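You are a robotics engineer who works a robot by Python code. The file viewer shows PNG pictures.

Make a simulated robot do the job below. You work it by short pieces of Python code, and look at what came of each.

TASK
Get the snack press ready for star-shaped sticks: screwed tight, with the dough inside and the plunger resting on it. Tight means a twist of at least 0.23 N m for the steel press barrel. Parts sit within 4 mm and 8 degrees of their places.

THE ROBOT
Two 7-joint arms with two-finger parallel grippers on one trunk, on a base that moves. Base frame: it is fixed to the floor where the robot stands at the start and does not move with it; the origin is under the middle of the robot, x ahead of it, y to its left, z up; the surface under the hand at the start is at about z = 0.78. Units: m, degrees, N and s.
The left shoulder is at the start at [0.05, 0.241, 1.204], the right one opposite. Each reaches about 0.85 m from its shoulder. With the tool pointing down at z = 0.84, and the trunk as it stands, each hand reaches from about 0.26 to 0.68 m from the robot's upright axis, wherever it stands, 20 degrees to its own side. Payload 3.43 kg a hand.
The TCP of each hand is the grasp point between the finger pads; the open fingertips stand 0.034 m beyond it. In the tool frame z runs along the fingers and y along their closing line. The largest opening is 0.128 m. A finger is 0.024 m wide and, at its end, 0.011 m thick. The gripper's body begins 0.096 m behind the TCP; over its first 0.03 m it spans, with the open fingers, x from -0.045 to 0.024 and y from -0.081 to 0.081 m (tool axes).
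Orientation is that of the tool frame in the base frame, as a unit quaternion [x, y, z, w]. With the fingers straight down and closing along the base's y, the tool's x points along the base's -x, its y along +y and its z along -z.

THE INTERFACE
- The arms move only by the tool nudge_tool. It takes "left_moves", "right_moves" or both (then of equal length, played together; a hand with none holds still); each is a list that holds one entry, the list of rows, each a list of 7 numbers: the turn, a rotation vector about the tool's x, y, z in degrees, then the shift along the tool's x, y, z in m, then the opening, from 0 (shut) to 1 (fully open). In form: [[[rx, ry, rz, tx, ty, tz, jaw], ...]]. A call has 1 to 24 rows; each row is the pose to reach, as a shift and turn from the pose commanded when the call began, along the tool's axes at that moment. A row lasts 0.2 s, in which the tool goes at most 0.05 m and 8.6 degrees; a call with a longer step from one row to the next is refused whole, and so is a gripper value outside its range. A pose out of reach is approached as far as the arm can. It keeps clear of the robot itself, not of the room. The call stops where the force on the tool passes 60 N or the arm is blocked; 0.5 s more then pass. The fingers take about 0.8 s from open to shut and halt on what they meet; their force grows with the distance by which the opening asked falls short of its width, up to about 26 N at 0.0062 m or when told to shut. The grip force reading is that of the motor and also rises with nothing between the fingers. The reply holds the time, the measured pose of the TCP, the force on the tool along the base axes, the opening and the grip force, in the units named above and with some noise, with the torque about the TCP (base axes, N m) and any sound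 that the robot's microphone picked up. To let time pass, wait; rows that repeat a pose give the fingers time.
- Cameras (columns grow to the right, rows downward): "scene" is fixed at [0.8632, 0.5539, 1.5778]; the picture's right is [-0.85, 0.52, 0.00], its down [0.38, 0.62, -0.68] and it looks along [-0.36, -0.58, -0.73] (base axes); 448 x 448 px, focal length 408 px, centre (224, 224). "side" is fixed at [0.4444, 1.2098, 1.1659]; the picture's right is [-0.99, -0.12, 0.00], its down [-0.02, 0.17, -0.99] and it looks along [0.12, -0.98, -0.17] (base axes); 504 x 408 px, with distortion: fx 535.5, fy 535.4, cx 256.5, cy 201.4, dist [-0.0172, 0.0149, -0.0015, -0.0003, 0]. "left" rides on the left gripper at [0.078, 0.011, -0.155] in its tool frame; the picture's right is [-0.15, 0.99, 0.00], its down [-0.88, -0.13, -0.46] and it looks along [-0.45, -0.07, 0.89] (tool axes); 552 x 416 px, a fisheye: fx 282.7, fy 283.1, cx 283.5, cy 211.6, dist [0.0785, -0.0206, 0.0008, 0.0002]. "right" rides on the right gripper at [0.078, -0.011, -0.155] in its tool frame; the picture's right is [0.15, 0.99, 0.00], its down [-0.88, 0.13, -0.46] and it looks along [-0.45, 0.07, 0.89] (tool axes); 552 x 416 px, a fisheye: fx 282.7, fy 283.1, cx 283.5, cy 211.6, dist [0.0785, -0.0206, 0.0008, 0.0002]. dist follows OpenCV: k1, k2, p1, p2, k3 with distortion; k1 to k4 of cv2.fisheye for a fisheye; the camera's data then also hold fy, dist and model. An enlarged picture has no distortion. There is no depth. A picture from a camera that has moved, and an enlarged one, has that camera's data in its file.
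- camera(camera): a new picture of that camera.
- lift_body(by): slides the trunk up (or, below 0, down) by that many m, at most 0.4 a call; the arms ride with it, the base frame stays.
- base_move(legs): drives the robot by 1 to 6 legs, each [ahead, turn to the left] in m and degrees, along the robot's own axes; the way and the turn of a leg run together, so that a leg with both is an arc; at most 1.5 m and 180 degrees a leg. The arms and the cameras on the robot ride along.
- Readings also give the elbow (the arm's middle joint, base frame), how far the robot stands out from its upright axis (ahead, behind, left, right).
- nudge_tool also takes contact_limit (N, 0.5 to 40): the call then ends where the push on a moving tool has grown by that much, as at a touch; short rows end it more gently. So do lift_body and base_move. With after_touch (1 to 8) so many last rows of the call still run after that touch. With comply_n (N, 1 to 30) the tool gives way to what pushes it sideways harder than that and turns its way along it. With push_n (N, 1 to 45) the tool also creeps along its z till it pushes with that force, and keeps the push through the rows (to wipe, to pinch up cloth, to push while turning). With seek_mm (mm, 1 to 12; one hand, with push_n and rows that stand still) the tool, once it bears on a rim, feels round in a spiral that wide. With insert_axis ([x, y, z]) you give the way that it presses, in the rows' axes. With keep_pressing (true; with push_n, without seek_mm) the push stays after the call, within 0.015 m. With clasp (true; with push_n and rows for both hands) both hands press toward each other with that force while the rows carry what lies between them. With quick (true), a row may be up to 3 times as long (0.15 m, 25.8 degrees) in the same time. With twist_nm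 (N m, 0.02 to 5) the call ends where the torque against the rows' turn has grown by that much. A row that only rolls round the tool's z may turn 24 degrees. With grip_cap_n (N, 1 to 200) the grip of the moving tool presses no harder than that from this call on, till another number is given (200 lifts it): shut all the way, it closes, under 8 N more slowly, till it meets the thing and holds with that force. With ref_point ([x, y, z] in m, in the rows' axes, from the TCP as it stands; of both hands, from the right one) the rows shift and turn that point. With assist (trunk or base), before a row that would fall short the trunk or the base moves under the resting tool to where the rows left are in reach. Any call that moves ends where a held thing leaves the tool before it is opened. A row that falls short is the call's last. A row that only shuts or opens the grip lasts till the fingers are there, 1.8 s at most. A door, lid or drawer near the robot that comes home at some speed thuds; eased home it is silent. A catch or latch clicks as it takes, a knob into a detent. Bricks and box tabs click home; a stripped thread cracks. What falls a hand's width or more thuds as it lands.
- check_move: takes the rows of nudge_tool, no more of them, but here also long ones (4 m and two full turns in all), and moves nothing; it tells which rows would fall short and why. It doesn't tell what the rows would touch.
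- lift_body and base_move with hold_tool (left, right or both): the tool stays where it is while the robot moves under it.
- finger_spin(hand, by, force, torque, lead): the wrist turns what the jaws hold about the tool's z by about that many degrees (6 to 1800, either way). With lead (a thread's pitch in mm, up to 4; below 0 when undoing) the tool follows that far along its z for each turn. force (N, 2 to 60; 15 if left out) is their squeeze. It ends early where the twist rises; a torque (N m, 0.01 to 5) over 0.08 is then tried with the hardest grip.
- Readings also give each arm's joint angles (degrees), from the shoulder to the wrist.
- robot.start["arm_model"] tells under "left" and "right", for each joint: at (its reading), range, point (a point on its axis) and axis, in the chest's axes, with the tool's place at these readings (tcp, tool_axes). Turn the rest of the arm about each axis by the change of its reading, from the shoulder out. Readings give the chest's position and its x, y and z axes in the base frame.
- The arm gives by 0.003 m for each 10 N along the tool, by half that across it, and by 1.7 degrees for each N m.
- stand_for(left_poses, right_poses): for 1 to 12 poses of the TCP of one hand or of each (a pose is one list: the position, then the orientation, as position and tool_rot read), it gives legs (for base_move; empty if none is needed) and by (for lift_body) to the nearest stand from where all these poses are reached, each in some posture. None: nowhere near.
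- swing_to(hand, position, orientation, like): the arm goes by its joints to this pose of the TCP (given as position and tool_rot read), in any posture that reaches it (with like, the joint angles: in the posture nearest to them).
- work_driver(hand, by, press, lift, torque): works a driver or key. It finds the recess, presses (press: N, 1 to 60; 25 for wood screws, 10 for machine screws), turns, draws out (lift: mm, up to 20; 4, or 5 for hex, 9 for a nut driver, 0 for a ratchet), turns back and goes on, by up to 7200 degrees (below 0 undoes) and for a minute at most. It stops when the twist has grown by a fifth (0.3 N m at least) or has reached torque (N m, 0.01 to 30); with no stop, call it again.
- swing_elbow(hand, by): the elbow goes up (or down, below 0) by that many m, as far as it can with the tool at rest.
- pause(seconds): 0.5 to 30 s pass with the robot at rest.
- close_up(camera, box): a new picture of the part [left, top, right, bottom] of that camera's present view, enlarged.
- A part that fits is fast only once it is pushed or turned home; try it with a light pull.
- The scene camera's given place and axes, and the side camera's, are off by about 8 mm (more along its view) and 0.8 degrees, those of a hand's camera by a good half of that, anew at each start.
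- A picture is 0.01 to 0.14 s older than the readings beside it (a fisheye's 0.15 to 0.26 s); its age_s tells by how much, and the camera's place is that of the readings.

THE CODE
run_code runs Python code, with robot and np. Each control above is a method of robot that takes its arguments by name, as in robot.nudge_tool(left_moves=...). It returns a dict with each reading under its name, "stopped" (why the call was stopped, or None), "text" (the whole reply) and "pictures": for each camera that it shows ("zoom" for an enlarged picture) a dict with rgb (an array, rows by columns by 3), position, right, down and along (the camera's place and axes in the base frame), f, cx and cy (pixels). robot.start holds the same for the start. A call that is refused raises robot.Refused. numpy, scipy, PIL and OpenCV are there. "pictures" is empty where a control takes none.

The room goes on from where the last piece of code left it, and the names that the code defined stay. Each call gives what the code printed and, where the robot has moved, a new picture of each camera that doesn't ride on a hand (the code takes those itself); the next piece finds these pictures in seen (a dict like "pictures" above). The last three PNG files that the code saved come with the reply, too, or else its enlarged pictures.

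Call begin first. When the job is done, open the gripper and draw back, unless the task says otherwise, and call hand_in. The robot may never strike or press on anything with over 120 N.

Request:
begin()

```text
The code runs in /workdir/runs/start0.
time: 0.0
left_position: [0.4459, 0.3689, 1.1304]
left_tool_rot: [0.0, 1.0, -0.001, -0.001]
left_wrist_force: [-0.2, 0.1, 0.7]
left_torque: [0.01, -0.01, -0.02]
left_grip_width: 0.1281
left_grip_force: 0.0
left_joint angles: [-29.2, 129.0, 34.0, 93.7, 123.2, -86.5, 23.8]
left_elbow: [0.1639, 0.4744, 1.376]
right_position: [0.4259, -0.1133, 1.172]
right_tool_rot: [0.001, 1.0, 0.001, -0.001]
right_wrist_force: [0.9, 1.3, 0.5]
right_torque: [0.01, 0.02, -0.01]
right_grip_width: 0.1278
right_grip_force: 0.1
right_joint angles: [103.6, 27.0, -69.7, 93.8, -74.8, 114.9, -107.6]
right_elbow: [0.3248, -0.3665, 1.2778]
trunk travel left (down, up): [-0.375, 0.026]
robot x, y, heading: [0.0036, 0.0038, 0.2]
stands out: [0.49, 0.28, 0.547, 0.434]
chest position: [0.0003, -0.0001, 1.2049]
chest axes: [[1.0, 0.0, 0.0], [0.0, 1.0, 0.0], [0.0, 0.0, 1.0]]
at 0 s; pictures: scene, side
```

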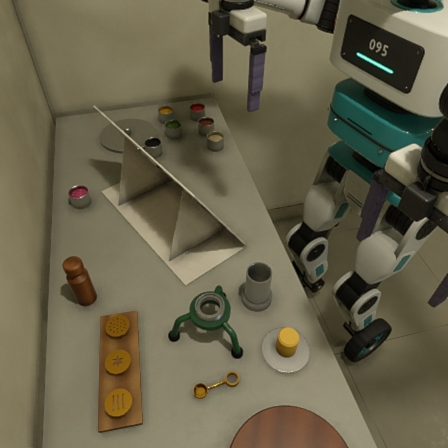

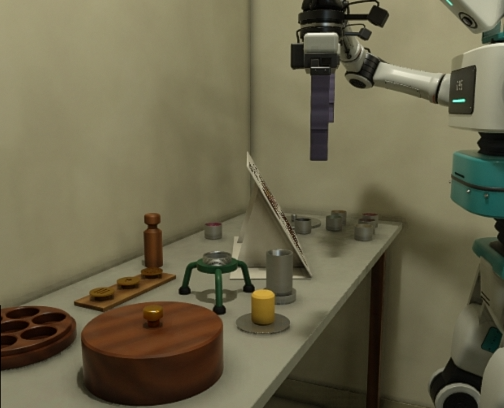

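```python
from PIL import Image
import json
def save(p,name,scale=1):
    im=Image.fromarray(np.asarray(p['rgb']).astype(np.uint8))
    if scale!=1: im=im.resize((int(im.width*scale),int(im.height*scale)),Image.LANCZOS)
    im.save(name)
def meta(p): return {k:(np.round(v,4).tolist() if not isinstance(v,str) else v) for k,v in p.items() if k!='rgb'}
print(robot.start.keys())
r=robot.close_up(camera='scene',box=[50,240,330,448]); print(r['pictures'].keys()); z1=r['pictures']['zoom']; print(meta(z1), z1['rgb'].shape); save(z1,'a.png')
r=robot.camera(camera='left'); L0=r['pictures']['left']; print(meta(L0)); save(L0,'b.png',1.5)
r=robot.camera(camera='right'); R0=r['pictures']['right']; print(meta(R0)); save(R0,'c.png',1.5)
print(robot.start['arm_model'])
```

```text
dict_keys(['stopped', 'text', 'time', 'left_position', 'left_tool_rot', 'left_wrist_force', 'left_torque', 'left_grip_width', 'left_grip_force', 'left_joint angles', 'left_elbow', 'right_position', 'right_tool_rot', 'right_wrist_force', 'right_torque', 'right_grip_width', 'right_grip_force', 'right_joint angles', 'right_elbow', 'trunk travel left (down, up)', 'robot x, y, heading', 'stands out', 'chest position', 'chest axes', 'pictures', 'arm_model'])
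dict_keys(['zoom'])
{'position': [0.8632, 0.5539, 1.5778], 'right': [-0.8536, 0.5209, 0.0], 'down': [0.38, 0.6227, -0.684], 'along': [-0.3563, -0.5839, -0.7295], 'f': 653.1, 'cx': 278.4, 'cy': 89.6, 'age_s': 0.021} (448, 448, 3)
{'position': [0.3683, 0.3811, 1.2863], 'right': [0.1462, 0.9893, -0.0002], 'down': [0.8808, -0.1301, 0.4552], 'along': [0.4503, -0.0667, -0.8903], 'f': 282.7, 'cx': 283.5, 'cy': 211.6, 'fy': 283.1, 'dist': [0.0785, -0.0206, 0.0008, 0.0002], 'model': 'fisheye', 'age_s': 0.238}
{'position': [0.3471, -0.1254, 1.3296], 'right': [-0.1471, 0.9892, 0.0014], 'down': [0.8803, 0.1303, 0.4563], 'along': [0.4511, 0.0684, -0.8899], 'f': 282.7, 'cx': 283.5, 'cy': 211.6, 'fy': 283.1, 'dist': [0.0785, -0.0206, 0.0008, 0.0002], 'model': 'fisheye', 'age_s': 0.207}
{'left': {'at': [-29.22, 129.04, 34.04, 93.71, 123.22, -86.52, 23.78], 'range': [[-66.0, 170.0], [-23.0, 147.0], [-147.0, 147.0], [2.0, 144.0], [-164.0, 164.0], [-115.0, 115.0], [-172.0, 172.0]], 'point': [[0.05, 0.1768, 0.0], [0.05, 0.2412, 0.0], [0.0786, 0.3134, 0.0511], [0.164, 0.4749, 0.1699], [0.2591, 0.4513, 0.175], [0.4454, 0.3693, 0.1627], [0.4454, 0.3693, 0.1077]], 'axis': [[0.0, -1.0, 0.0], [0.8728, 0.0, -0.4881], [-0.3074, -0.7767, -0.5497], [0.1744, 0.5219, -0.835], [-0.9136, 0.4021, 0.0605], [-0.4029, -0.9153, -0.0001], [-0.0002, 0.0, 1.0]], 'slides': [False, False, False, False, False, False, False], 'tcp': [0.4455, 0.3693, -0.0733], 'tool_axes': [[-1.0, -0.0004, -0.0002], [-0.0004, 1.0, 0.0], [0.0002, 0.0, -1.0]]}, 'right': {'at': [103.63, 27.0, -69.74, 93.78, -74.77, 114.9, -107.57], 'range': [[-66.0, 170.0], [-23.0, 147.0], [-147.0, 147.0], [2.0, 144.0], [-164.0, 164.0], [-115.0, 115.0], [-172.0, 172.0]], 'point': [[0.05, -0.1767, 0.0], [0.05, -0.2411, 0.0], [0.1305, -0.2834, 0.0195], [0.3251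, -0.3651, 0.0738], [0.3691, -0.2902, 0.1191], [0.4251, -0.1139, 0.2052], [0.4252, -0.1138, 0.1502]], 'axis': [[0.0, -1.0, 0.0], [0.2356, 0.0, -0.9718], [0.8659, -0.4539, 0.21], [-0.3738, -0.3086, 0.8746], [0.2744, 0.864, 0.4221], [-0.9531, 0.3028, -0.0002], [0.0006, 0.0012, -1.0]], 'slides': [False, False, False, False, False, False, False], 'tcp': [0.4253, -0.1136, -0.0308], 'tool_axes': [[-1.0, 0.0009, -0.0006], [0.0009, 1.0, 0.0012], [0.0006, 0.0012, -1.0]]}}
at 0 s; pictures: a.png, b.png, c.png
```

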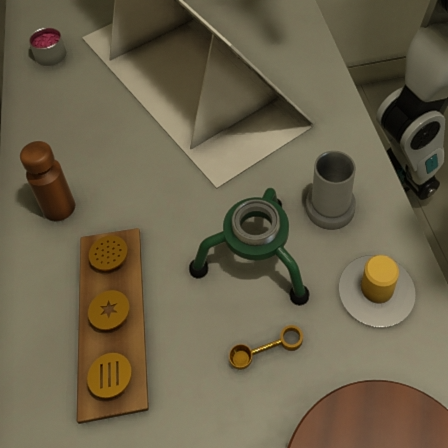

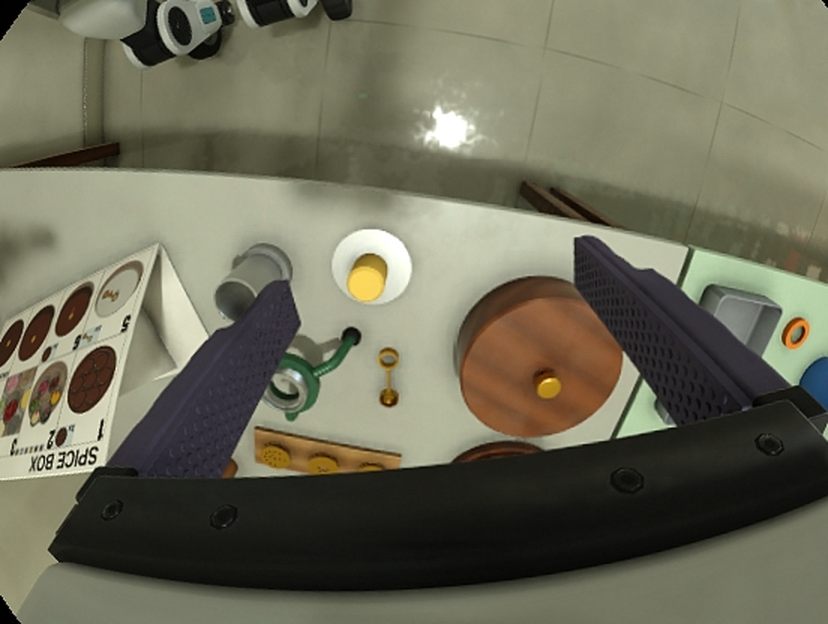

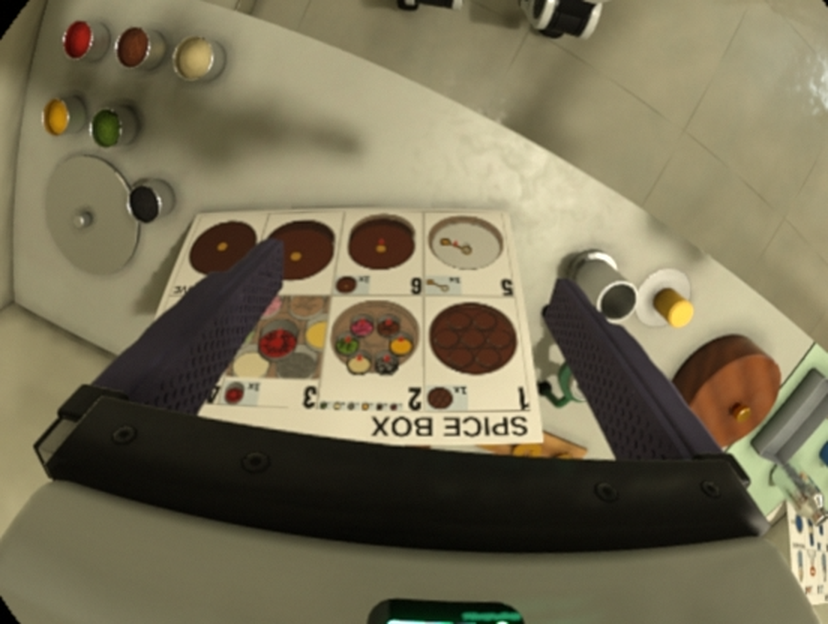

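```python
r=robot.close_up(camera='scene',box=[160,250,320,410]); z1=r['pictures']['zoom']; save(z1,'a.png',2)
r=robot.close_up(camera='side',box=[170,230,310,345]); z2=r['pictures']['zoom']; save(z2,'b.png',2); print(meta(z2),z2['rgb'].shape)
r=robot.close_up(camera='side',box=[65,200,195,315]); z3=r['pictures']['zoom']; save(z3,'c.png',2); print(meta(z3),z3['rgb'].shape)
print(meta(z1))
```

```text
{'position': [0.4444, 1.2098, 1.1659], 'right': [-0.9931, -0.1173, 0.0], 'down': [-0.02, 0.169, -0.9854], 'along': [0.1155, -0.9786, -0.1702], 'f': 1894.1, 'cx': 310.4, 'cy': -101.2, 'age_s': 0.038} (408, 504, 3)
{'position': [0.4444, 1.2098, 1.1659], 'right': [-0.9931, -0.1173, 0.0], 'down': [-0.02, 0.169, -0.9854], 'along': [0.1155, -0.9786, -0.1702], 'f': 1892.8, 'cx': 699.9, 'cy': 4.8, 'age_s': 0.038} (408, 504, 3)
{'position': [0.8632, 0.5539, 1.5778], 'right': [-0.8536, 0.5209, 0.0], 'down': [0.38, 0.6227, -0.684], 'along': [-0.3563, -0.5839, -0.7295], 'f': 1142.9, 'cx': 179.2, 'cy': -72.8, 'age_s': 0.021}
at 0 s; pictures: a.png, b.png, c.png
```

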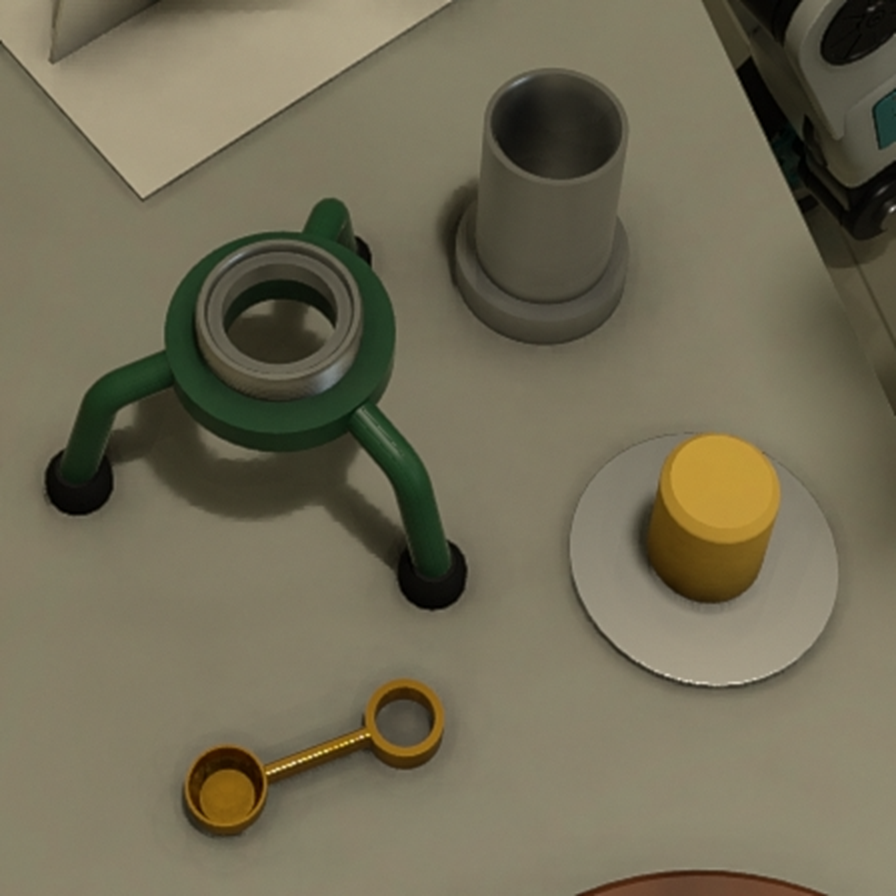

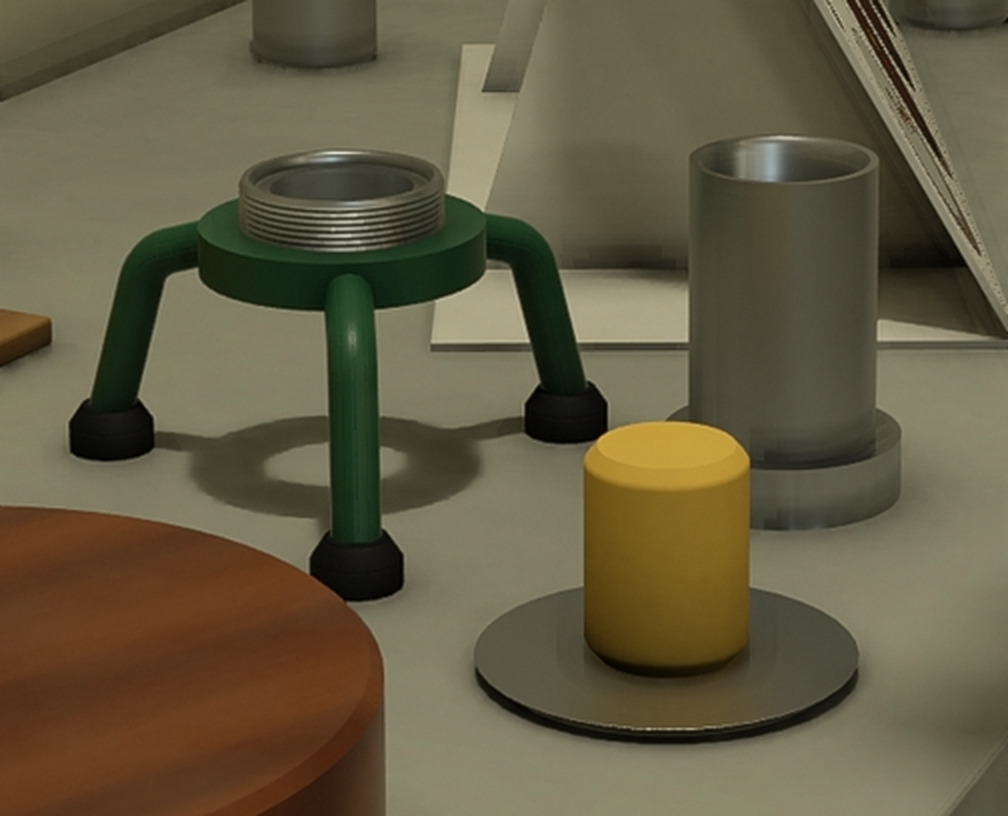

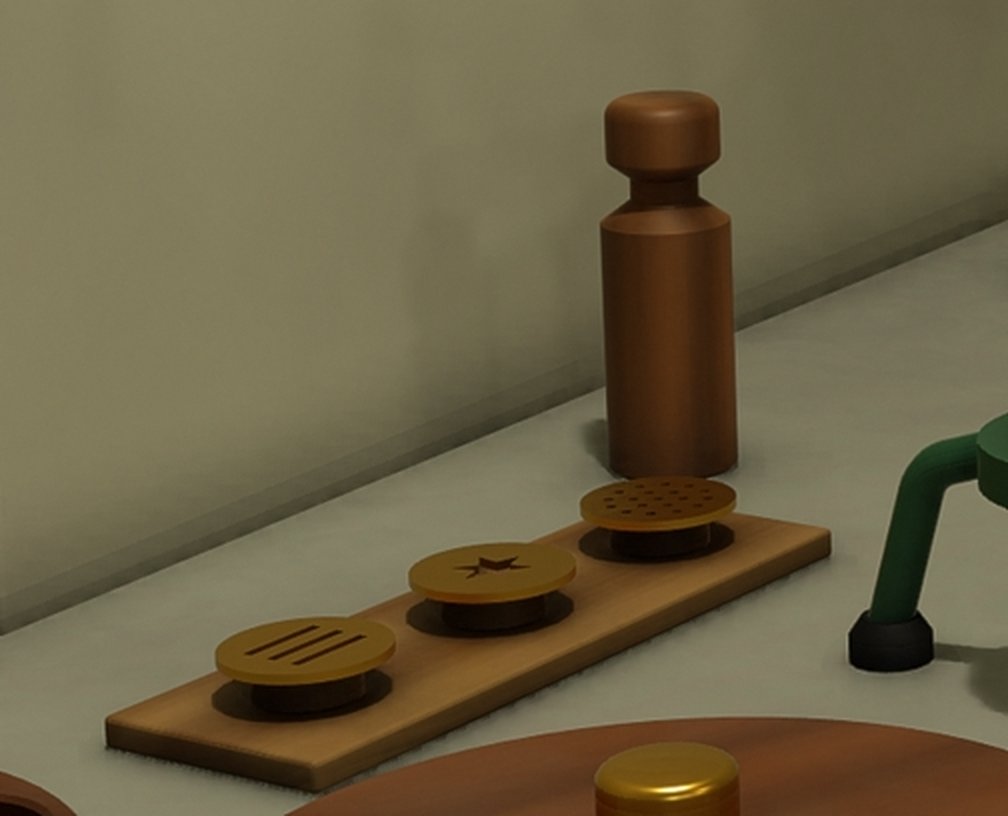

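```python
import cv2
from scipy.spatial.transform import Rotation as Rot
from scipy.optimize import least_squares
def camR(p): 
    M=np.array([p['right'],p['down'],p['along']],float).T
    u,s,vt=np.linalg.svd(M); return u@vt
def ray(p,u,v):
    fx=p['f']; fy=p.get('fy',fx)
    K=np.array([[fx,0,p['cx']],[0,fy,p['cy']],[0,0,1.]])
    pt=np.array([[[u,v]]],float)
    if p.get('model')=='fisheye': x=cv2.fisheye.undistortPoints(pt,K,np.array(p['dist'],float))[0,0]
    elif p.get('dist') is not None: x=cv2.undistortPoints(pt,K,np.array(p['dist'],float))[0,0]
    else: x=np.array([(u-p['cx'])/fx,(v-p['cy'])/fy])
    d=camR(p)@np.array([x[0],x[1],1.]); return np.array(p['position'],float),d/np.linalg.norm(d)
def proj(p,X):
    X=np.atleast_2d(np.array(X,float)); Xc=(X-np.array(p['position']))@camR(p)
    fx=p['f']; fy=p.get('fy',fx)
    K=np.array([[fx,0,p['cx']],[0,fy,p['cy']],[0,0,1.]])
    if p.get('model')=='fisheye': return cv2.fisheye.projectPoints(Xc[None],np.zeros(3),np.zeros(3),K,np.array(p['dist'],float))[0][0]
    if p.get('dist') is not None: return cv2.projectPoints(Xc,np.zeros(3),np.zeros(3),K,np.array(p['dist'],float))[0][:,0]
    return np.c_[fx*Xc[:,0]/Xc[:,2]+p['cx'],fy*Xc[:,1]/Xc[:,2]+p['cy']]
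def tri(rs):
    A=np.zeros((3,3));b=np.zeros(3)
    for o,d in rs: M=np.eye(3)-np.outer(d,d);A+=M;b+=M@o
    X=np.linalg.solve(A,b); return X,[round(float(np.linalg.norm(np.cross(X-o,d))),4) for o,d in rs]
def onz(p,u,v,z):
    o,d=ray(p,u,v); return o+d*(z-o[2])/d[2]
np.set_printoptions(precision=4,suppress=True)
S0=robot.start['pictures']['scene']
for n,a,b in [('ring',(279,306),(342,178)),('barrel top',(555,125),(784,159)),('dough top',(719,481),(666,447)),('foot1',(432,575),(357,575)),('foot2',(79,483),(112,437))]:
    print(n,tri([ray(z1,a[0]/2,a[1]/2),ray(z2,b[0]/2,b[1]/2)]))
for n,a,b in [('star',(50+109/1.6-.3,231.+310/1.6+0),(492,568)),('plunger top',(72,263),(662,103))]:
    pass
print('star',tri([ray(S0,118,361),ray(z3,492/2,568/2)]))
print('plunger',tri([ray(S0,72,263),ray(z3,662/2,103/2)]))
print('holes',tri([ray(S0,117.5,325),ray(z3,658/2,498/2)]))
print('slots',tri([ray(S0,118.5,402),ray(z3,306/2,645/2)]))
print(robot.start['text'])
```

```text
ring (array([0.6533, 0.1587, 0.8674]), [0.0033, 0.0033])
barrel top (array([0.5252, 0.148 , 0.8739]), [0.0036, 0.0036])
dough top (array([0.5454, 0.2837, 0.8336]), [0.0038, 0.0038])
foot1 (array([0.6357, 0.238 , 0.7772]), [0.004, 0.004])
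foot2 (array([0.7306, 0.1362, 0.7774]), [0.0042, 0.0042])
star (array([0.8543, 0.1378, 0.7991]), [0.0035, 0.0035])
plunger (array([ 0.8583, -0.0556,  0.9059]), [0.0035, 0.0035])
holes (array([0.8259, 0.0618, 0.799 ]), [0.0034, 0.0034])
slots (array([0.8825, 0.2135, 0.7997]), [0.0039, 0.0039])
time: 0.0
left_position: [0.4459, 0.3689, 1.1304]
left_tool_rot: [0.0, 1.0, -0.001, -0.001]
left_wrist_force: [-0.2, 0.1, 0.7]
left_torque: [0.01, -0.01, -0.02]
left_grip_width: 0.1281
left_grip_force: 0.0
left_joint angles: [-29.2, 129.0, 34.0, 93.7, 123.2, -86.5, 23.8]
left_elbow: [0.1639, 0.4744, 1.376]
right_position: [0.4259, -0.1133, 1.172]
right_tool_rot: [0.001, 1.0, 0.001, -0.001]
right_wrist_force: [0.9, 1.3, 0.5]
right_torque: [0.01, 0.02, -0.01]
right_grip_width: 0.1278
right_grip_force: 0.1
right_joint angles: [103.6, 27.0, -69.7, 93.8, -74.8, 114.9, -107.6]
right_elbow: [0.3248, -0.3665, 1.2778]
trunk travel left (down, up): [-0.375, 0.026]
robot x, y, heading: [0.0036, 0.0038, 0.2]
stands out: [0.49, 0.28, 0.547, 0.434]
chest position: [0.0003, -0.0001, 1.2049]
chest axes: [[1.0, 0.0, 0.0], [0.0, 1.0, 0.0], [0.0, 0.0, 1.0]]
at 0 s; pictures: none, as the robot has not moved
```

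```python
for uv in [(213,95),(270,228),(363,447),(56,116),(43,447)]:
    print(uv,onz(S0,*uv,0.775))
print('card',[onz(S0,*uv,0.775) for uv in [(102,193),(185,281),(245,244)]])
SD=robot.start['pictures']['side']
print('card top near',tri([ray(S0,185,189),ray(SD,247,165)]), tri([ray(S0,94,106),ray(SD,249,152)]))
print('box knob',onz(SD,153,310,0.86))
dn=[0,1,0,0]
P=[[0.854,0.138,0.82]+dn,[0.858,-0.056,0.89]+dn,[0.653,0.159,0.87]+dn,[0.653,0.159,1.06]+dn,[0.525,0.148,0.85]+dn,[0.545,0.284,0.82]+dn]
for k in ['left_poses','right_poses']:
    try: print(k,robot.stand_for(**{k:P})['text'])
    except Exception as e: print(e)
save(S0,'a.png',2); save(SD,'b.png',2)
```

```text
(213, 95) [ 0.1542 -0.6889  0.775 ]
(270, 228) [ 0.3738 -0.0121  0.775 ]
(363, 447) [0.5435 0.5056 0.775 ]
(56, 116) [ 0.7088 -0.8556  0.775 ]
(43, 447) [1.0304 0.2085 0.775 ]
card [array([ 0.7091, -0.3784,  0.775 ]), array([0.6475, 0.0219, 0.775 ]), array([ 0.4617, -0.0001,  0.775 ])]
card top near (array([ 0.6121, -0.0019,  1.0375]), [0.0033, 0.0033]) (array([ 0.6607, -0.3999,  1.035 ]), [0.0041, 0.0041])
box knob [0.6951 0.449  0.86  ]
left_poses legs: [[0.15, 0.0], [0.0, -90.0]]
by: -0.2
right_poses legs: [[0.0, 26.6], [0.1677, 0.0], [0.0, 33.4]]
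by: 0.0
at 0 s; pictures: scene, side, a.png, b.png
```

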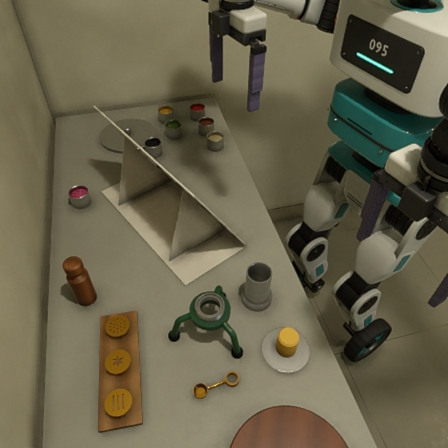

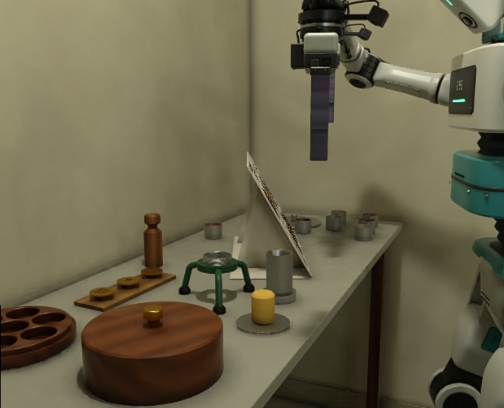

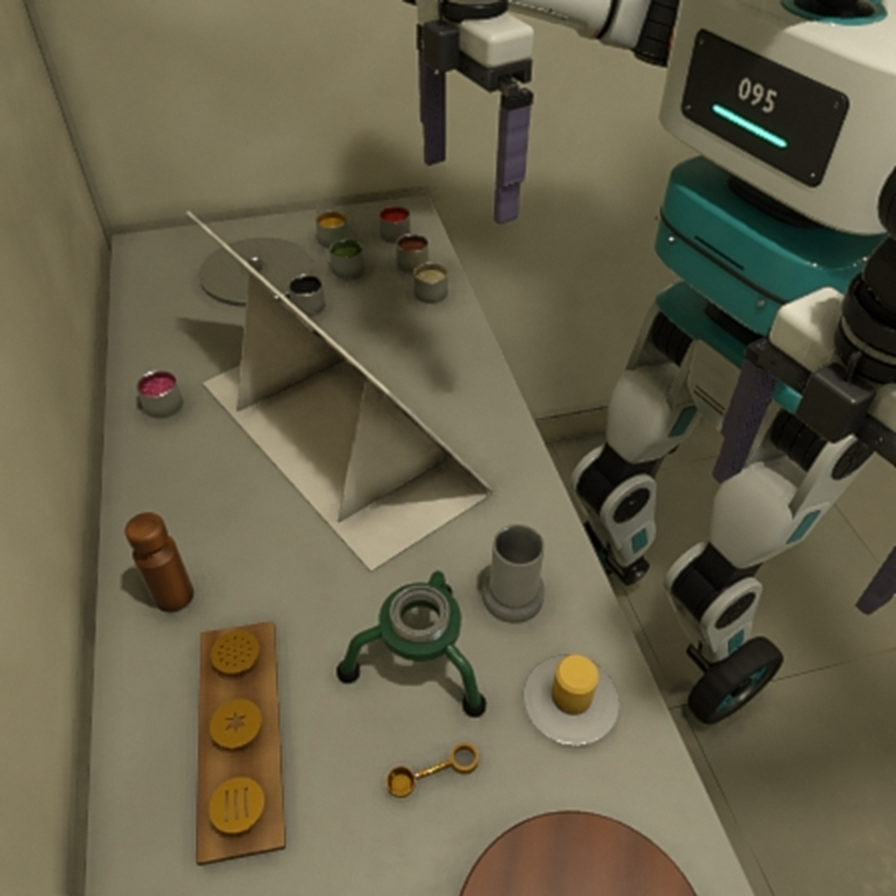

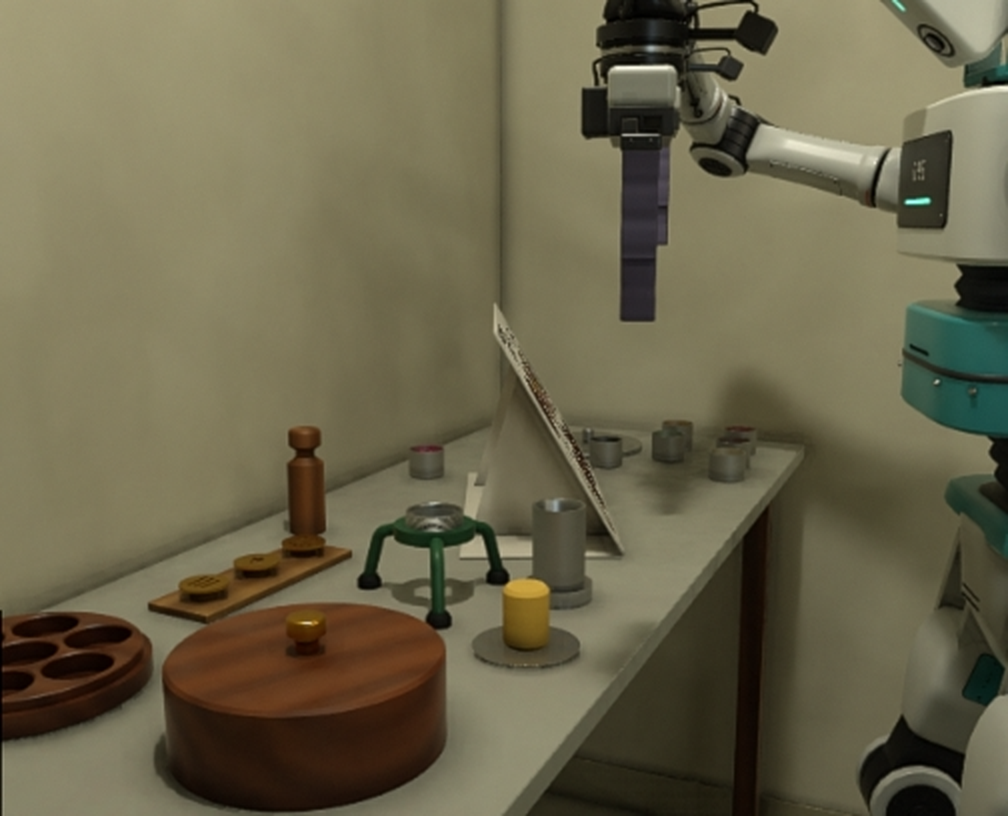

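```python
def ony(p,u,v,y):
    o,d=ray(p,u,v); return o+d*(y-o[1])/d[1]
for n,uv in [('chest',(449,110)),('hip',(452,190)),('thigh',(473,250)),('thigh2',(466,310)),('thigh3',(450,345)),('knee',(429,395))]:
    print(n,[ony(SD,*uv,y) for y in (-0.12,0,0.12)])
AM=robot.start['arm_model']
def fk(hand,q):
    m=AM[hand]; T=np.eye(4)
    pts=[]
    for a0,p,ax,qq in zip(m['at'],m['point'],m['axis'],q):
        p=np.array(p);ax=np.array(ax)/np.linalg.norm(ax)
        pts.append(T[:3,:3]@p+T[:3,3])
        R=Rot.from_rotvec(ax*np.radians(qq-a0)).as_matrix()
        Ti=np.eye(4);Ti[:3,:3]=R;Ti[:3,3]=p-R@p
        T=T@Ti
    return T[:3,:3]@np.array(m['tcp'])+T[:3,3], T[:3,:3]@np.array(m['tool_axes']).T, np.array(pts)
rng=np.random.default_rng(0)
best=0
for e in [2,10,20,30,40]:
    q=list(AM['left']['at']); q[3]=e
    p,R,pts=fk('left',q); print(e,np.linalg.norm(pts[5]-pts[1]))
```

```text
chest [array([ 0.1419, -0.12  ,  1.1636]), array([0.1692, 0.    , 1.1638]), array([0.1965, 0.12  , 1.164 ])]
hip [array([ 0.1234, -0.12  ,  0.9722]), array([0.1524, 0.    , 0.9896]), array([0.1813, 0.12  , 1.0071])]
thigh [array([ 0.0641, -0.12  ,  0.8236]), array([0.0984, 0.    , 0.8545]), array([0.1327, 0.12  , 0.8854])]
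thigh2 [array([ 0.0703, -0.12  ,  0.6676]), array([0.1041, 0.    , 0.7125]), array([0.1379, 0.12  , 0.7575])]
thigh3 [array([ 0.1034, -0.12  ,  0.5718]), array([0.1342, 0.    , 0.6255]), array([0.1649, 0.12  , 0.6791])]
knee [array([ 0.1476, -0.12  ,  0.4301]), array([0.1744, 0.    , 0.4965]), array([0.2012, 0.12  , 0.5629])]
2 0.6105519729153566
10 0.6111114266439878
20 0.6076261299234554
30 0.5995176915795896
40 0.5868478738246777
at 0 s; pictures: none, as the robot has not moved
```

```python
ST={}
def upd(r):
    for k,v in r.items():
        if k not in('pictures',): ST[k]=v
    return r
def pose(h): return np.array(ST[h+'_position']),Rot.from_quat(ST[h+'_tool_rot'])
def show(h='left'):
    p,R=pose(h); M=R.as_matrix()
    print(f"t={ST['time']} {h} p={p} z={M[:,2].round(3)} yaw={np.degrees(np.arctan2(-M[1,0],-M[0,0])):.1f} F={ST[h+'_wrist_force']} T={ST[h+'_torque']} w={ST[h+'_grip_width']} gf={ST[h+'_grip_force']} q={ST[h+'_joint angles']} stop={ST['stopped']}")
DOWN=Rot.from_quat([0,1,0,0])
def ori(yaw,tilt=0,roll=0):
    # yaw about z; tilt>0: fingers point ahead (away from the robot)
    return Rot.from_euler('z',yaw,degrees=True)*Rot.from_euler('y',-tilt,degrees=True)*Rot.from_euler('x',roll,degrees=True)*DOWN
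JAW={'left':1.0,'right':1.0}
def mkrows(h,p,R=None,jaw=None,step=0.025,astep=6,n=None):
    p0,R0=pose(h)
    if R is None: R=R0
    if jaw is None: jaw=JAW[h]
    d=R0.inv().apply(np.array(p)-p0); rv=np.degrees((R0.inv()*R).as_rotvec())
    if n is None: n=max(1,int(np.ceil(max(np.linalg.norm(d)/step,np.linalg.norm(rv)/astep))))
    return [[*map(float,rv*i/n),*map(float,d*i/n),float(jaw)] for i in range(1,n+1)]
def nudge(h,rows,**kw):
    r=upd(robot.nudge_tool(**{h+'_moves':[rows]},**kw)); JAW[h]=rows[-1][6]; return r
def move(h,p,R=None,jaw=None,step=0.025,astep=6,verbose=True,**kw):
    if R is None: R=pose(h)[1]
    for it in range(6):
        rows=mkrows(h,p,R,jaw,step,astep)
        r=nudge(h,rows[:24],**kw)
        if r['stopped'] or len(rows)<=24: break
    if verbose: show(h)
    return r
def chk(h,p,R):
    r=robot.check_move(**{h+'_moves':[mkrows(h,p,R,n=8)]}); print(r['text']); return r
upd(robot.start)
r=move('right',[0.38,-0.25,1.20],ori(0))
print(r['text'])
r=upd(robot.base_move(legs=[[0,50],[0.14,0],[0,-68]])); print(r['text'])
```

```text
t=1.7 right p=[ 0.3804 -0.25    1.2008] z=[ 0.     0.004 -1.   ] yaw=-0.0 F=[-0.9, -0.8, 0.1] T=[-0.03, 0.0, 0.01] w=0.1278 gf=0.1 q=[123.5, 52.8, -88.0, 104.9, -61.5, 111.3, -122.0] stop=None
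time: 1.7
left_position: [0.446, 0.369, 1.1301]
left_tool_rot: [0.0, 1.0, -0.001, -0.001]
left_wrist_force: [-0.7, -0.1, -0.4]
left_torque: [-0.02, 0.04, 0.01]
left_grip_width: 0.1281
left_grip_force: 0.0
left_joint angles: [-29.3, 129.0, 34.0, 93.8, 123.1, -86.3, 23.8]
left_elbow: [0.1639, 0.4744, 1.376]
right_position: [0.3804, -0.25, 1.2008]
right_tool_rot: [0.0, 1.0, 0.002, 0.0]
right_wrist_force: [-0.9, -0.8, 0.1]
right_torque: [-0.03, 0.0, 0.01]
right_grip_width: 0.1278
right_grip_force: 0.1
right_joint angles: [123.5, 52.8, -88.0, 104.9, -61.5, 111.3, -122.0]
right_elbow: [0.2169, -0.475, 1.3211]
right joints allow a turn about the tool's z of: [310.0, -50.0]
trunk travel left (down, up): [-0.375, 0.026]
robot x, y, heading: [0.0036, 0.0038, 0.2]
stands out: [0.491, 0.28, 0.548, 0.539]
chest position: [0.0005, -0.0009, 1.2042]
chest axes: [[1.0, 0.0, -0.0002], [0.0, 1.0, 0.0], [0.0002, 0.0, 1.0]]
time: 8.3
left_position: [0.6321, 0.3116, 1.1314]
left_tool_rot: [0.165, 0.986, 0.001, 0.0]
left_wrist_force: [0.3, 0.4, 0.2]
left_torque: [-0.02, -0.02, 0.0]
left_grip_width: 0.1281
left_grip_force: 0.0
left_joint angles: [-29.3, 129.0, 33.9, 93.9, 123.1, -86.4, 23.8]
left_elbow: [0.401, 0.5007, 1.3744]
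right_position: [0.3686, -0.2545, 1.2014]
right_tool_rot: [0.166, 0.986, 0.0, 0.0]
right_wrist_force: [-0.1, 0.3, 0.0]
right_torque: [-0.01, -0.03, 0.02]
right_grip_width: 0.1278
right_grip_force: 0.0
right_joint angles: [123.4, 52.7, -87.8, 105.0, -61.5, 111.4, -121.8]
right_elbow: [0.1441, -0.4164, 1.3172]
trunk travel left (down, up): [-0.376, 0.025]
robot x, y, heading: [0.0916, 0.1067, -18.9]
stands out: [0.49, 0.28, 0.548, 0.538]
chest position: [0.0911, 0.1068, 1.2053]
chest axes: [[0.9457, -0.3251, 0.0001], [0.3251, 0.9457, -0.0002], [0.0, 0.0002, 1.0]]
at 8 s; pictures: scene, side
```

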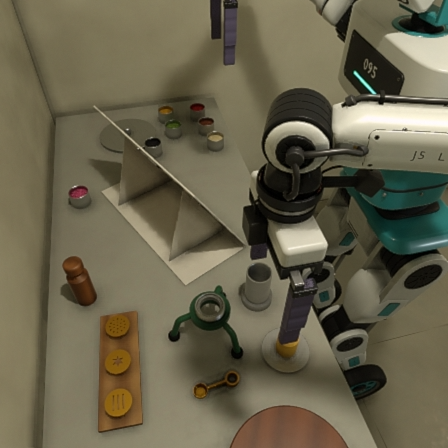

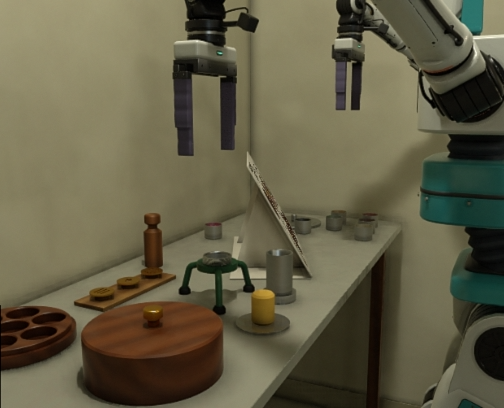

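```python
r=upd(robot.base_move(legs=[[0.10,0]],contact_limit=10)); print(r['text'])
for p,R in [([0.854,0.138,0.83],ori(-18)),([0.858,-0.056,0.89],ori(-30,20)),([0.653,0.159,0.89],ori(-18)),([0.653,0.159,1.05],ori(-18)),([0.525,0.148,0.87],ori(-18)),([0.545,0.284,0.85],ori(-18))]:
    print(p); chk('left',p,R)
r=robot.camera(camera='left'); save(r['pictures']['left'],'a.png',1.5)
```

```text
time: 10.8
left_position: [0.7274, 0.2775, 1.1304]
left_tool_rot: [0.166, 0.986, 0.0, 0.0]
left_wrist_force: [0.3, -0.4, 0.5]
left_torque: [0.0, 0.01, 0.01]
left_grip_width: 0.1281
left_grip_force: 0.1
left_joint angles: [-29.3, 129.0, 34.0, 93.9, 123.2, -86.4, 23.8]
left_elbow: [0.4935, 0.469, 1.3743]
right_position: [0.4638, -0.2866, 1.2013]
right_tool_rot: [0.166, 0.986, 0.0, 0.0]
right_wrist_force: [0.0, -0.3, 0.3]
right_torque: [-0.03, -0.01, 0.02]
right_grip_width: 0.1278
right_grip_force: 0.1
right_joint angles: [123.4, 52.7, -87.8, 105.0, -61.5, 111.5, -121.8]
right_elbow: [0.2411, -0.4458, 1.3154]
trunk travel left (down, up): [-0.376, 0.025]
robot x, y, heading: [0.1874, 0.074, -18.9]
stands out: [0.491, 0.28, 0.548, 0.539]
chest position: [0.1869, 0.0727, 1.2042]
chest axes: [[0.9457, -0.3252, -0.0004], [0.3252, 0.9457, 0.0], [0.0004, -0.0001, 1.0]]
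[0.854, 0.138, 0.83]
left hand would fall short: row 6, 7, 8 (row 6: joint 1, 2 at its end (1 is at the shoulder); short by 0.032 m and 0.0 degrees; another posture of the arm reaches the last pose; with assist the robot looks for a place from which the rows are in reach)
[0.858, -0.056, 0.89]
left hand would fall short: row 5, 6, 7, 8 (row 5: joint 1, 2 at its end (1 is at the shoulder); short by 0.023 m and 1.0 degrees; another posture of the arm reaches the last pose; with assist the robot looks for a place from which the rows are in reach)
[0.653, 0.159, 0.89]
every row is in reach
[0.653, 0.159, 1.05]
every row is in reach
[0.525, 0.148, 0.87]
every row is in reach
[0.545, 0.284, 0.85]
every row is in reach
at 11 s; pictures: scene, side, a.png
```

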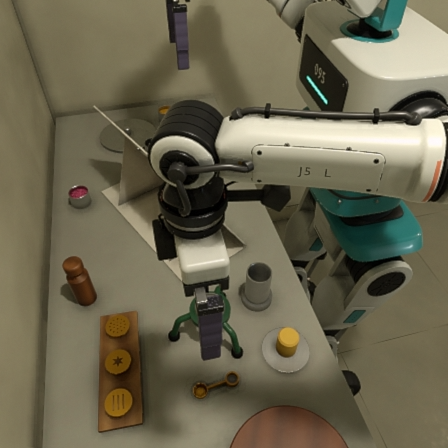

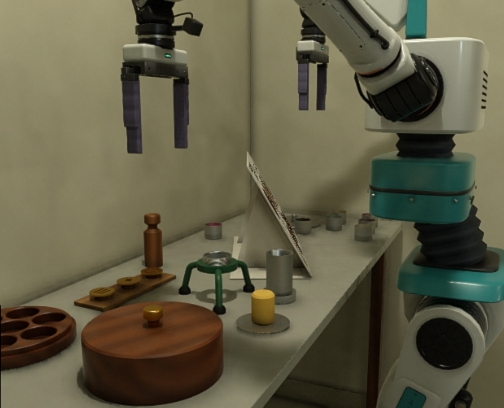

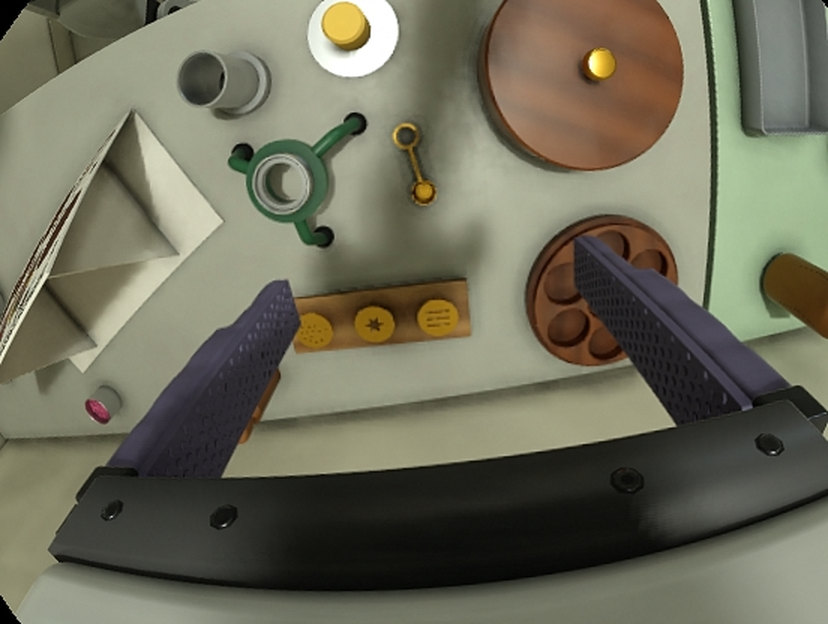

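```python
def chest():
    return np.array(ST['chest position']),np.array(ST['chest axes']).T
def tochest(p,R):
    c,A=chest(); 
    return A.T@(np.array(p)-c),A.T@R.as_matrix()
c,A=chest()
print(ST['chest axes'])
p,R,pts=fk('left',ST['left_joint angles']); print(c+A@p, c+A.T@p, ST['left_position'])
```

```text
[[0.9457, -0.3252, -0.0004], [0.3252, 0.9457, 0.0], [0.0004, -0.0001, 1.0]]
[0.7277 0.2768 1.1294] [0.4879 0.5662 1.1297] [0.7274, 0.2775, 1.1304]
at 11 s; pictures: none, as the robot has not moved
```

```python
def iks(h,p,R,n=30,seed=None):
    pc,Rc=tochest(p,R); rg=np.array(AM[h]['range']); mid=rg.mean(1); half=(rg[:,1]-rg[:,0])/2
    out=[]
    for i in range(n):
        q0=mid+half*rng.uniform(-.9,.9,7) if seed is None else np.clip(seed,rg[:,0]+.1,rg[:,1]-.1)
        def f(q):
            a,B,_=fk(h,q)
            return np.r_[(a-pc)*1000,Rot.from_matrix(B.T@Rc).as_rotvec()*300,0.5*((q-mid)/half)**3]
        s=least_squares(f,q0,bounds=(rg[:,0],rg[:,1]),max_nfev=60)
        if np.linalg.norm(s.fun[:6])<1.5 and not any(np.abs(s.x-o).max()<15 for o in out): out.append(s.x)
        if seed is not None: break
    return out
c,A=chest()
for p,R in [([0.854,0.138,0.83],ori(-18)),([0.858,-0.056,0.89],ori(-30,20)),([0.653,0.159,0.89],ori(-18)),([0.653,0.159,1.05],ori(-18)),([0.525,0.148,0.87],ori(-18)),([0.545,0.284,0.85],ori(-18))]:
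    print(p)
    for q in iks('left',p,R,8): print('   ',q.round(0),'elbow',(c+A@fk('left',q)[2][3]).round(2))
```

```text
[0.854, 0.138, 0.83]
    [  84.   25. -112.   46.  104.  -69.   20.] elbow [0.62 0.3  1.17]
    [  89.  -15.  126.   46. -117.  -64.  -24.] elbow [0.58 0.13 1.19]
    [ 80. -18. 100.  46. -92. -74. -27.] elbow [0.57 0.11 1.15]
    [  70.   25.  -74.   46. -108.   82. -160.] elbow [0.61 0.31 1.11]
    [  77.   26.  -93.   46.  -92.   76. -159.] elbow [0.62 0.31 1.14]
[0.858, -0.056, 0.89]
    [ 68.   8. -59.  50.  48. -77.  24.] elbow [0.6  0.21 1.1 ]
    [ 78.  11. -85.  50.  69. -67.  30.] elbow [0.61 0.23 1.14]
[0.653, 0.159, 0.89]
    [ 78.  54. -90. 113.  79. -84.  60.] elbow [0.57 0.45 1.16]
    [  49.   48.  -54.  113.   67. -102.   55.] elbow [0.55 0.44 1.07]
    [  73.   54.  -84.  113. -102.   87. -120.] elbow [0.57 0.45 1.15]
[0.653, 0.159, 1.05]
    [-45. 134.  49. 113. 116. -75.  53.] elbow [0.54 0.43 1.36]
[0.525, 0.148, 0.87]
    [ 62.  52. -84. 135.  67. -91.  82.] elbow [0.56 0.45 1.11]
    [  77.   52. -100.  135.   70.  -82.   86.] elbow [0.58 0.44 1.16]
    [ -66.  143.   40.  135. -101.   52.  -85.] elbow [0.6  0.37 1.29]
[0.545, 0.284, 0.85]
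    [  46.   83.  -73.  137. -114.   76. -123.] elbow [0.45 0.56 1.17]
    [-47. 117.   9. 137.  71. -49.  69.] elbow [0.51 0.51 1.29]
    [ 40.  83. -67. 137.  66. -76.  57.] elbow [0.45 0.56 1.16]
    [-45. 136.  -1. 137.  70. -31.  79.] elbow [0.55 0.43 1.35]
at 11 s; pictures: none, as the robot has not moved
```

```python
q0=np.array(ST['left_joint angles'])
for tgt in ([0.70,0.28,1.13],[0.70,0.28,1.08]):
  for q in iks('left',tgt,ori(-18),1,seed=np.array([110,45,-110,90,100,-80,40.])):
    print(q.round(0))
    for s in np.linspace(0,1,9):
        p,R,pts=fk('left',q0+(q-q0)*s); print((c+A@p).round(2),(A@R[:,2]).round(2),(c+A@pts[3]).round(2))
qT=iks('left',[0.70,0.28,1.13],ori(-18),1,seed=np.array([110,45,-110,90,100,-80,40.]))[0]
```

```text
[ 124.   66. -102.  101.  107. -105.   37.]
[0.73 0.28 1.13] [-0.  0. -1.] [0.5  0.47 1.37]
[0.72 0.37 1.15] [ 0.04 -0.03 -1.  ] [0.44 0.52 1.36]
[0.7  0.42 1.14] [ 0.05 -0.12 -0.99] [0.41 0.55 1.33]
[0.68 0.43 1.11] [ 0.02 -0.23 -0.97] [0.39 0.57 1.28]
[0.68 0.41 1.08] [-0.02 -0.33 -0.94] [0.4  0.58 1.24]
[0.68 0.37 1.07] [-0.08 -0.36 -0.93] [0.43 0.57 1.21]
[0.69 0.32 1.07] [-0.11 -0.31 -0.94] [0.47 0.55 1.21]
[0.69 0.29 1.09] [-0.09 -0.19 -0.98] [0.5  0.53 1.23]
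[0.7  0.28 1.13] [-0. -0. -1.] [0.52 0.5  1.28]
[ 114.   69.  -99.  105.  102. -101.   38.]
[0.73 0.28 1.13] [-0.  0. -1.] [0.5  0.47 1.37]
[0.72 0.36 1.14] [ 0.04 -0.02 -1.  ] [0.45 0.51 1.36]
[0.7  0.42 1.13] [ 0.05 -0.09 -1.  ] [0.41 0.55 1.33]
[0.68 0.44 1.1 ] [ 0.02 -0.18 -0.98] [0.39 0.57 1.29]
[0.68 0.42 1.07] [-0.02 -0.26 -0.96] [0.4  0.58 1.24]
[0.68 0.38 1.05] [-0.07 -0.3  -0.95] [0.43 0.57 1.21]
[0.68 0.33 1.04] [-0.1  -0.27 -0.96] [0.46 0.56 1.2 ]
[0.69 0.3  1.05] [-0.08 -0.16 -0.98] [0.5  0.53 1.22]
[0.7  0.28 1.08] [-0. -0. -1.] [0.52 0.51 1.26]
at 11 s; pictures: none, as the robot has not moved
```

```python
r=upd(robot.swing_to(hand='left',position=[0.70,0.28,1.13],orientation=ori(-18).as_quat().tolist(),like=qT.tolist())); show()
print(r['text'])
V=[]
def snap(box=None,name=None,scale=1.5):
    if box is None:
        r=robot.camera(camera='left'); p=r['pictures']['left']
    else:
        r=robot.close_up(camera='left',box=[float(b) for b in box]); p=r['pictures']['zoom']
    p=dict(p)
    if 'left_position' in r: upd(r)
    p['tcp']=pose('left')
    if name: save(p,name,scale)
    return p
move('left',[0.70,0.18,0.98],ori(-18))
robot.pause(seconds=0.5)
V.append(snap(name='a.png',scale=2))
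r=robot.camera(camera='left'); print(r.keys())
```

```text
t=16.3 left p=[0.7001 0.2793 1.1301] z=[-0.003 -0.004 -1.   ] yaw=-17.7 F=[-0.7, 0.1, 0.4] T=[0.02, -0.01, -0.02] w=0.1281 gf=0.1 q=[118.4, 65.9, -96.1, 100.5, 105.6, -107.3, 37.6] stop=None
time: 16.3
left_position: [0.7001, 0.2793, 1.1301]
left_tool_rot: [0.154, 0.988, -0.002, -0.001]
left_wrist_force: [-0.7, 0.1, 0.4]
left_torque: [0.02, -0.01, -0.02]
left_grip_width: 0.1281
left_grip_force: 0.1
left_joint angles: [118.4, 65.9, -96.1, 100.5, 105.6, -107.3, 37.6]
left_elbow: [0.5219, 0.5068, 1.2695]
right_position: [0.4633, -0.2864, 1.2015]
right_tool_rot: [0.166, 0.986, 0.0, 0.0]
right_wrist_force: [0.5, 0.2, 0.0]
right_torque: [0.01, 0.0, 0.01]
right_grip_width: 0.1278
right_grip_force: 0.1
right_joint angles: [123.2, 52.7, -87.5, 104.9, -61.6, 111.7, -121.7]
right_elbow: [0.2397, -0.4473, 1.317]
trunk travel left (down, up): [-0.376, 0.025]
robot x, y, heading: [0.1872, 0.0741, -18.9]
stands out: [0.467, 0.28, 0.579, 0.539]
chest position: [0.1857, 0.0738, 1.2036]
chest axes: [[0.9457, -0.3252, 0.0], [0.3252, 0.9457, 0.0], [0.0, 0.0, 1.0]]
t=18.4 left p=[0.6992 0.1814 0.9784] z=[ 0.001  0.006 -1.   ] yaw=-18.2 F=[-0.2, -0.6, 1.1] T=[-0.02, -0.05, 0.0] w=0.1281 gf=0.0 q=[103.4, 54.5, -105.1, 105.5, 96.2, -84.2, 50.4] stop=None
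dict_keys(['stopped', 'text', 'taken', 'pictures'])
at 19 s; pictures: scene, side, a.png
```

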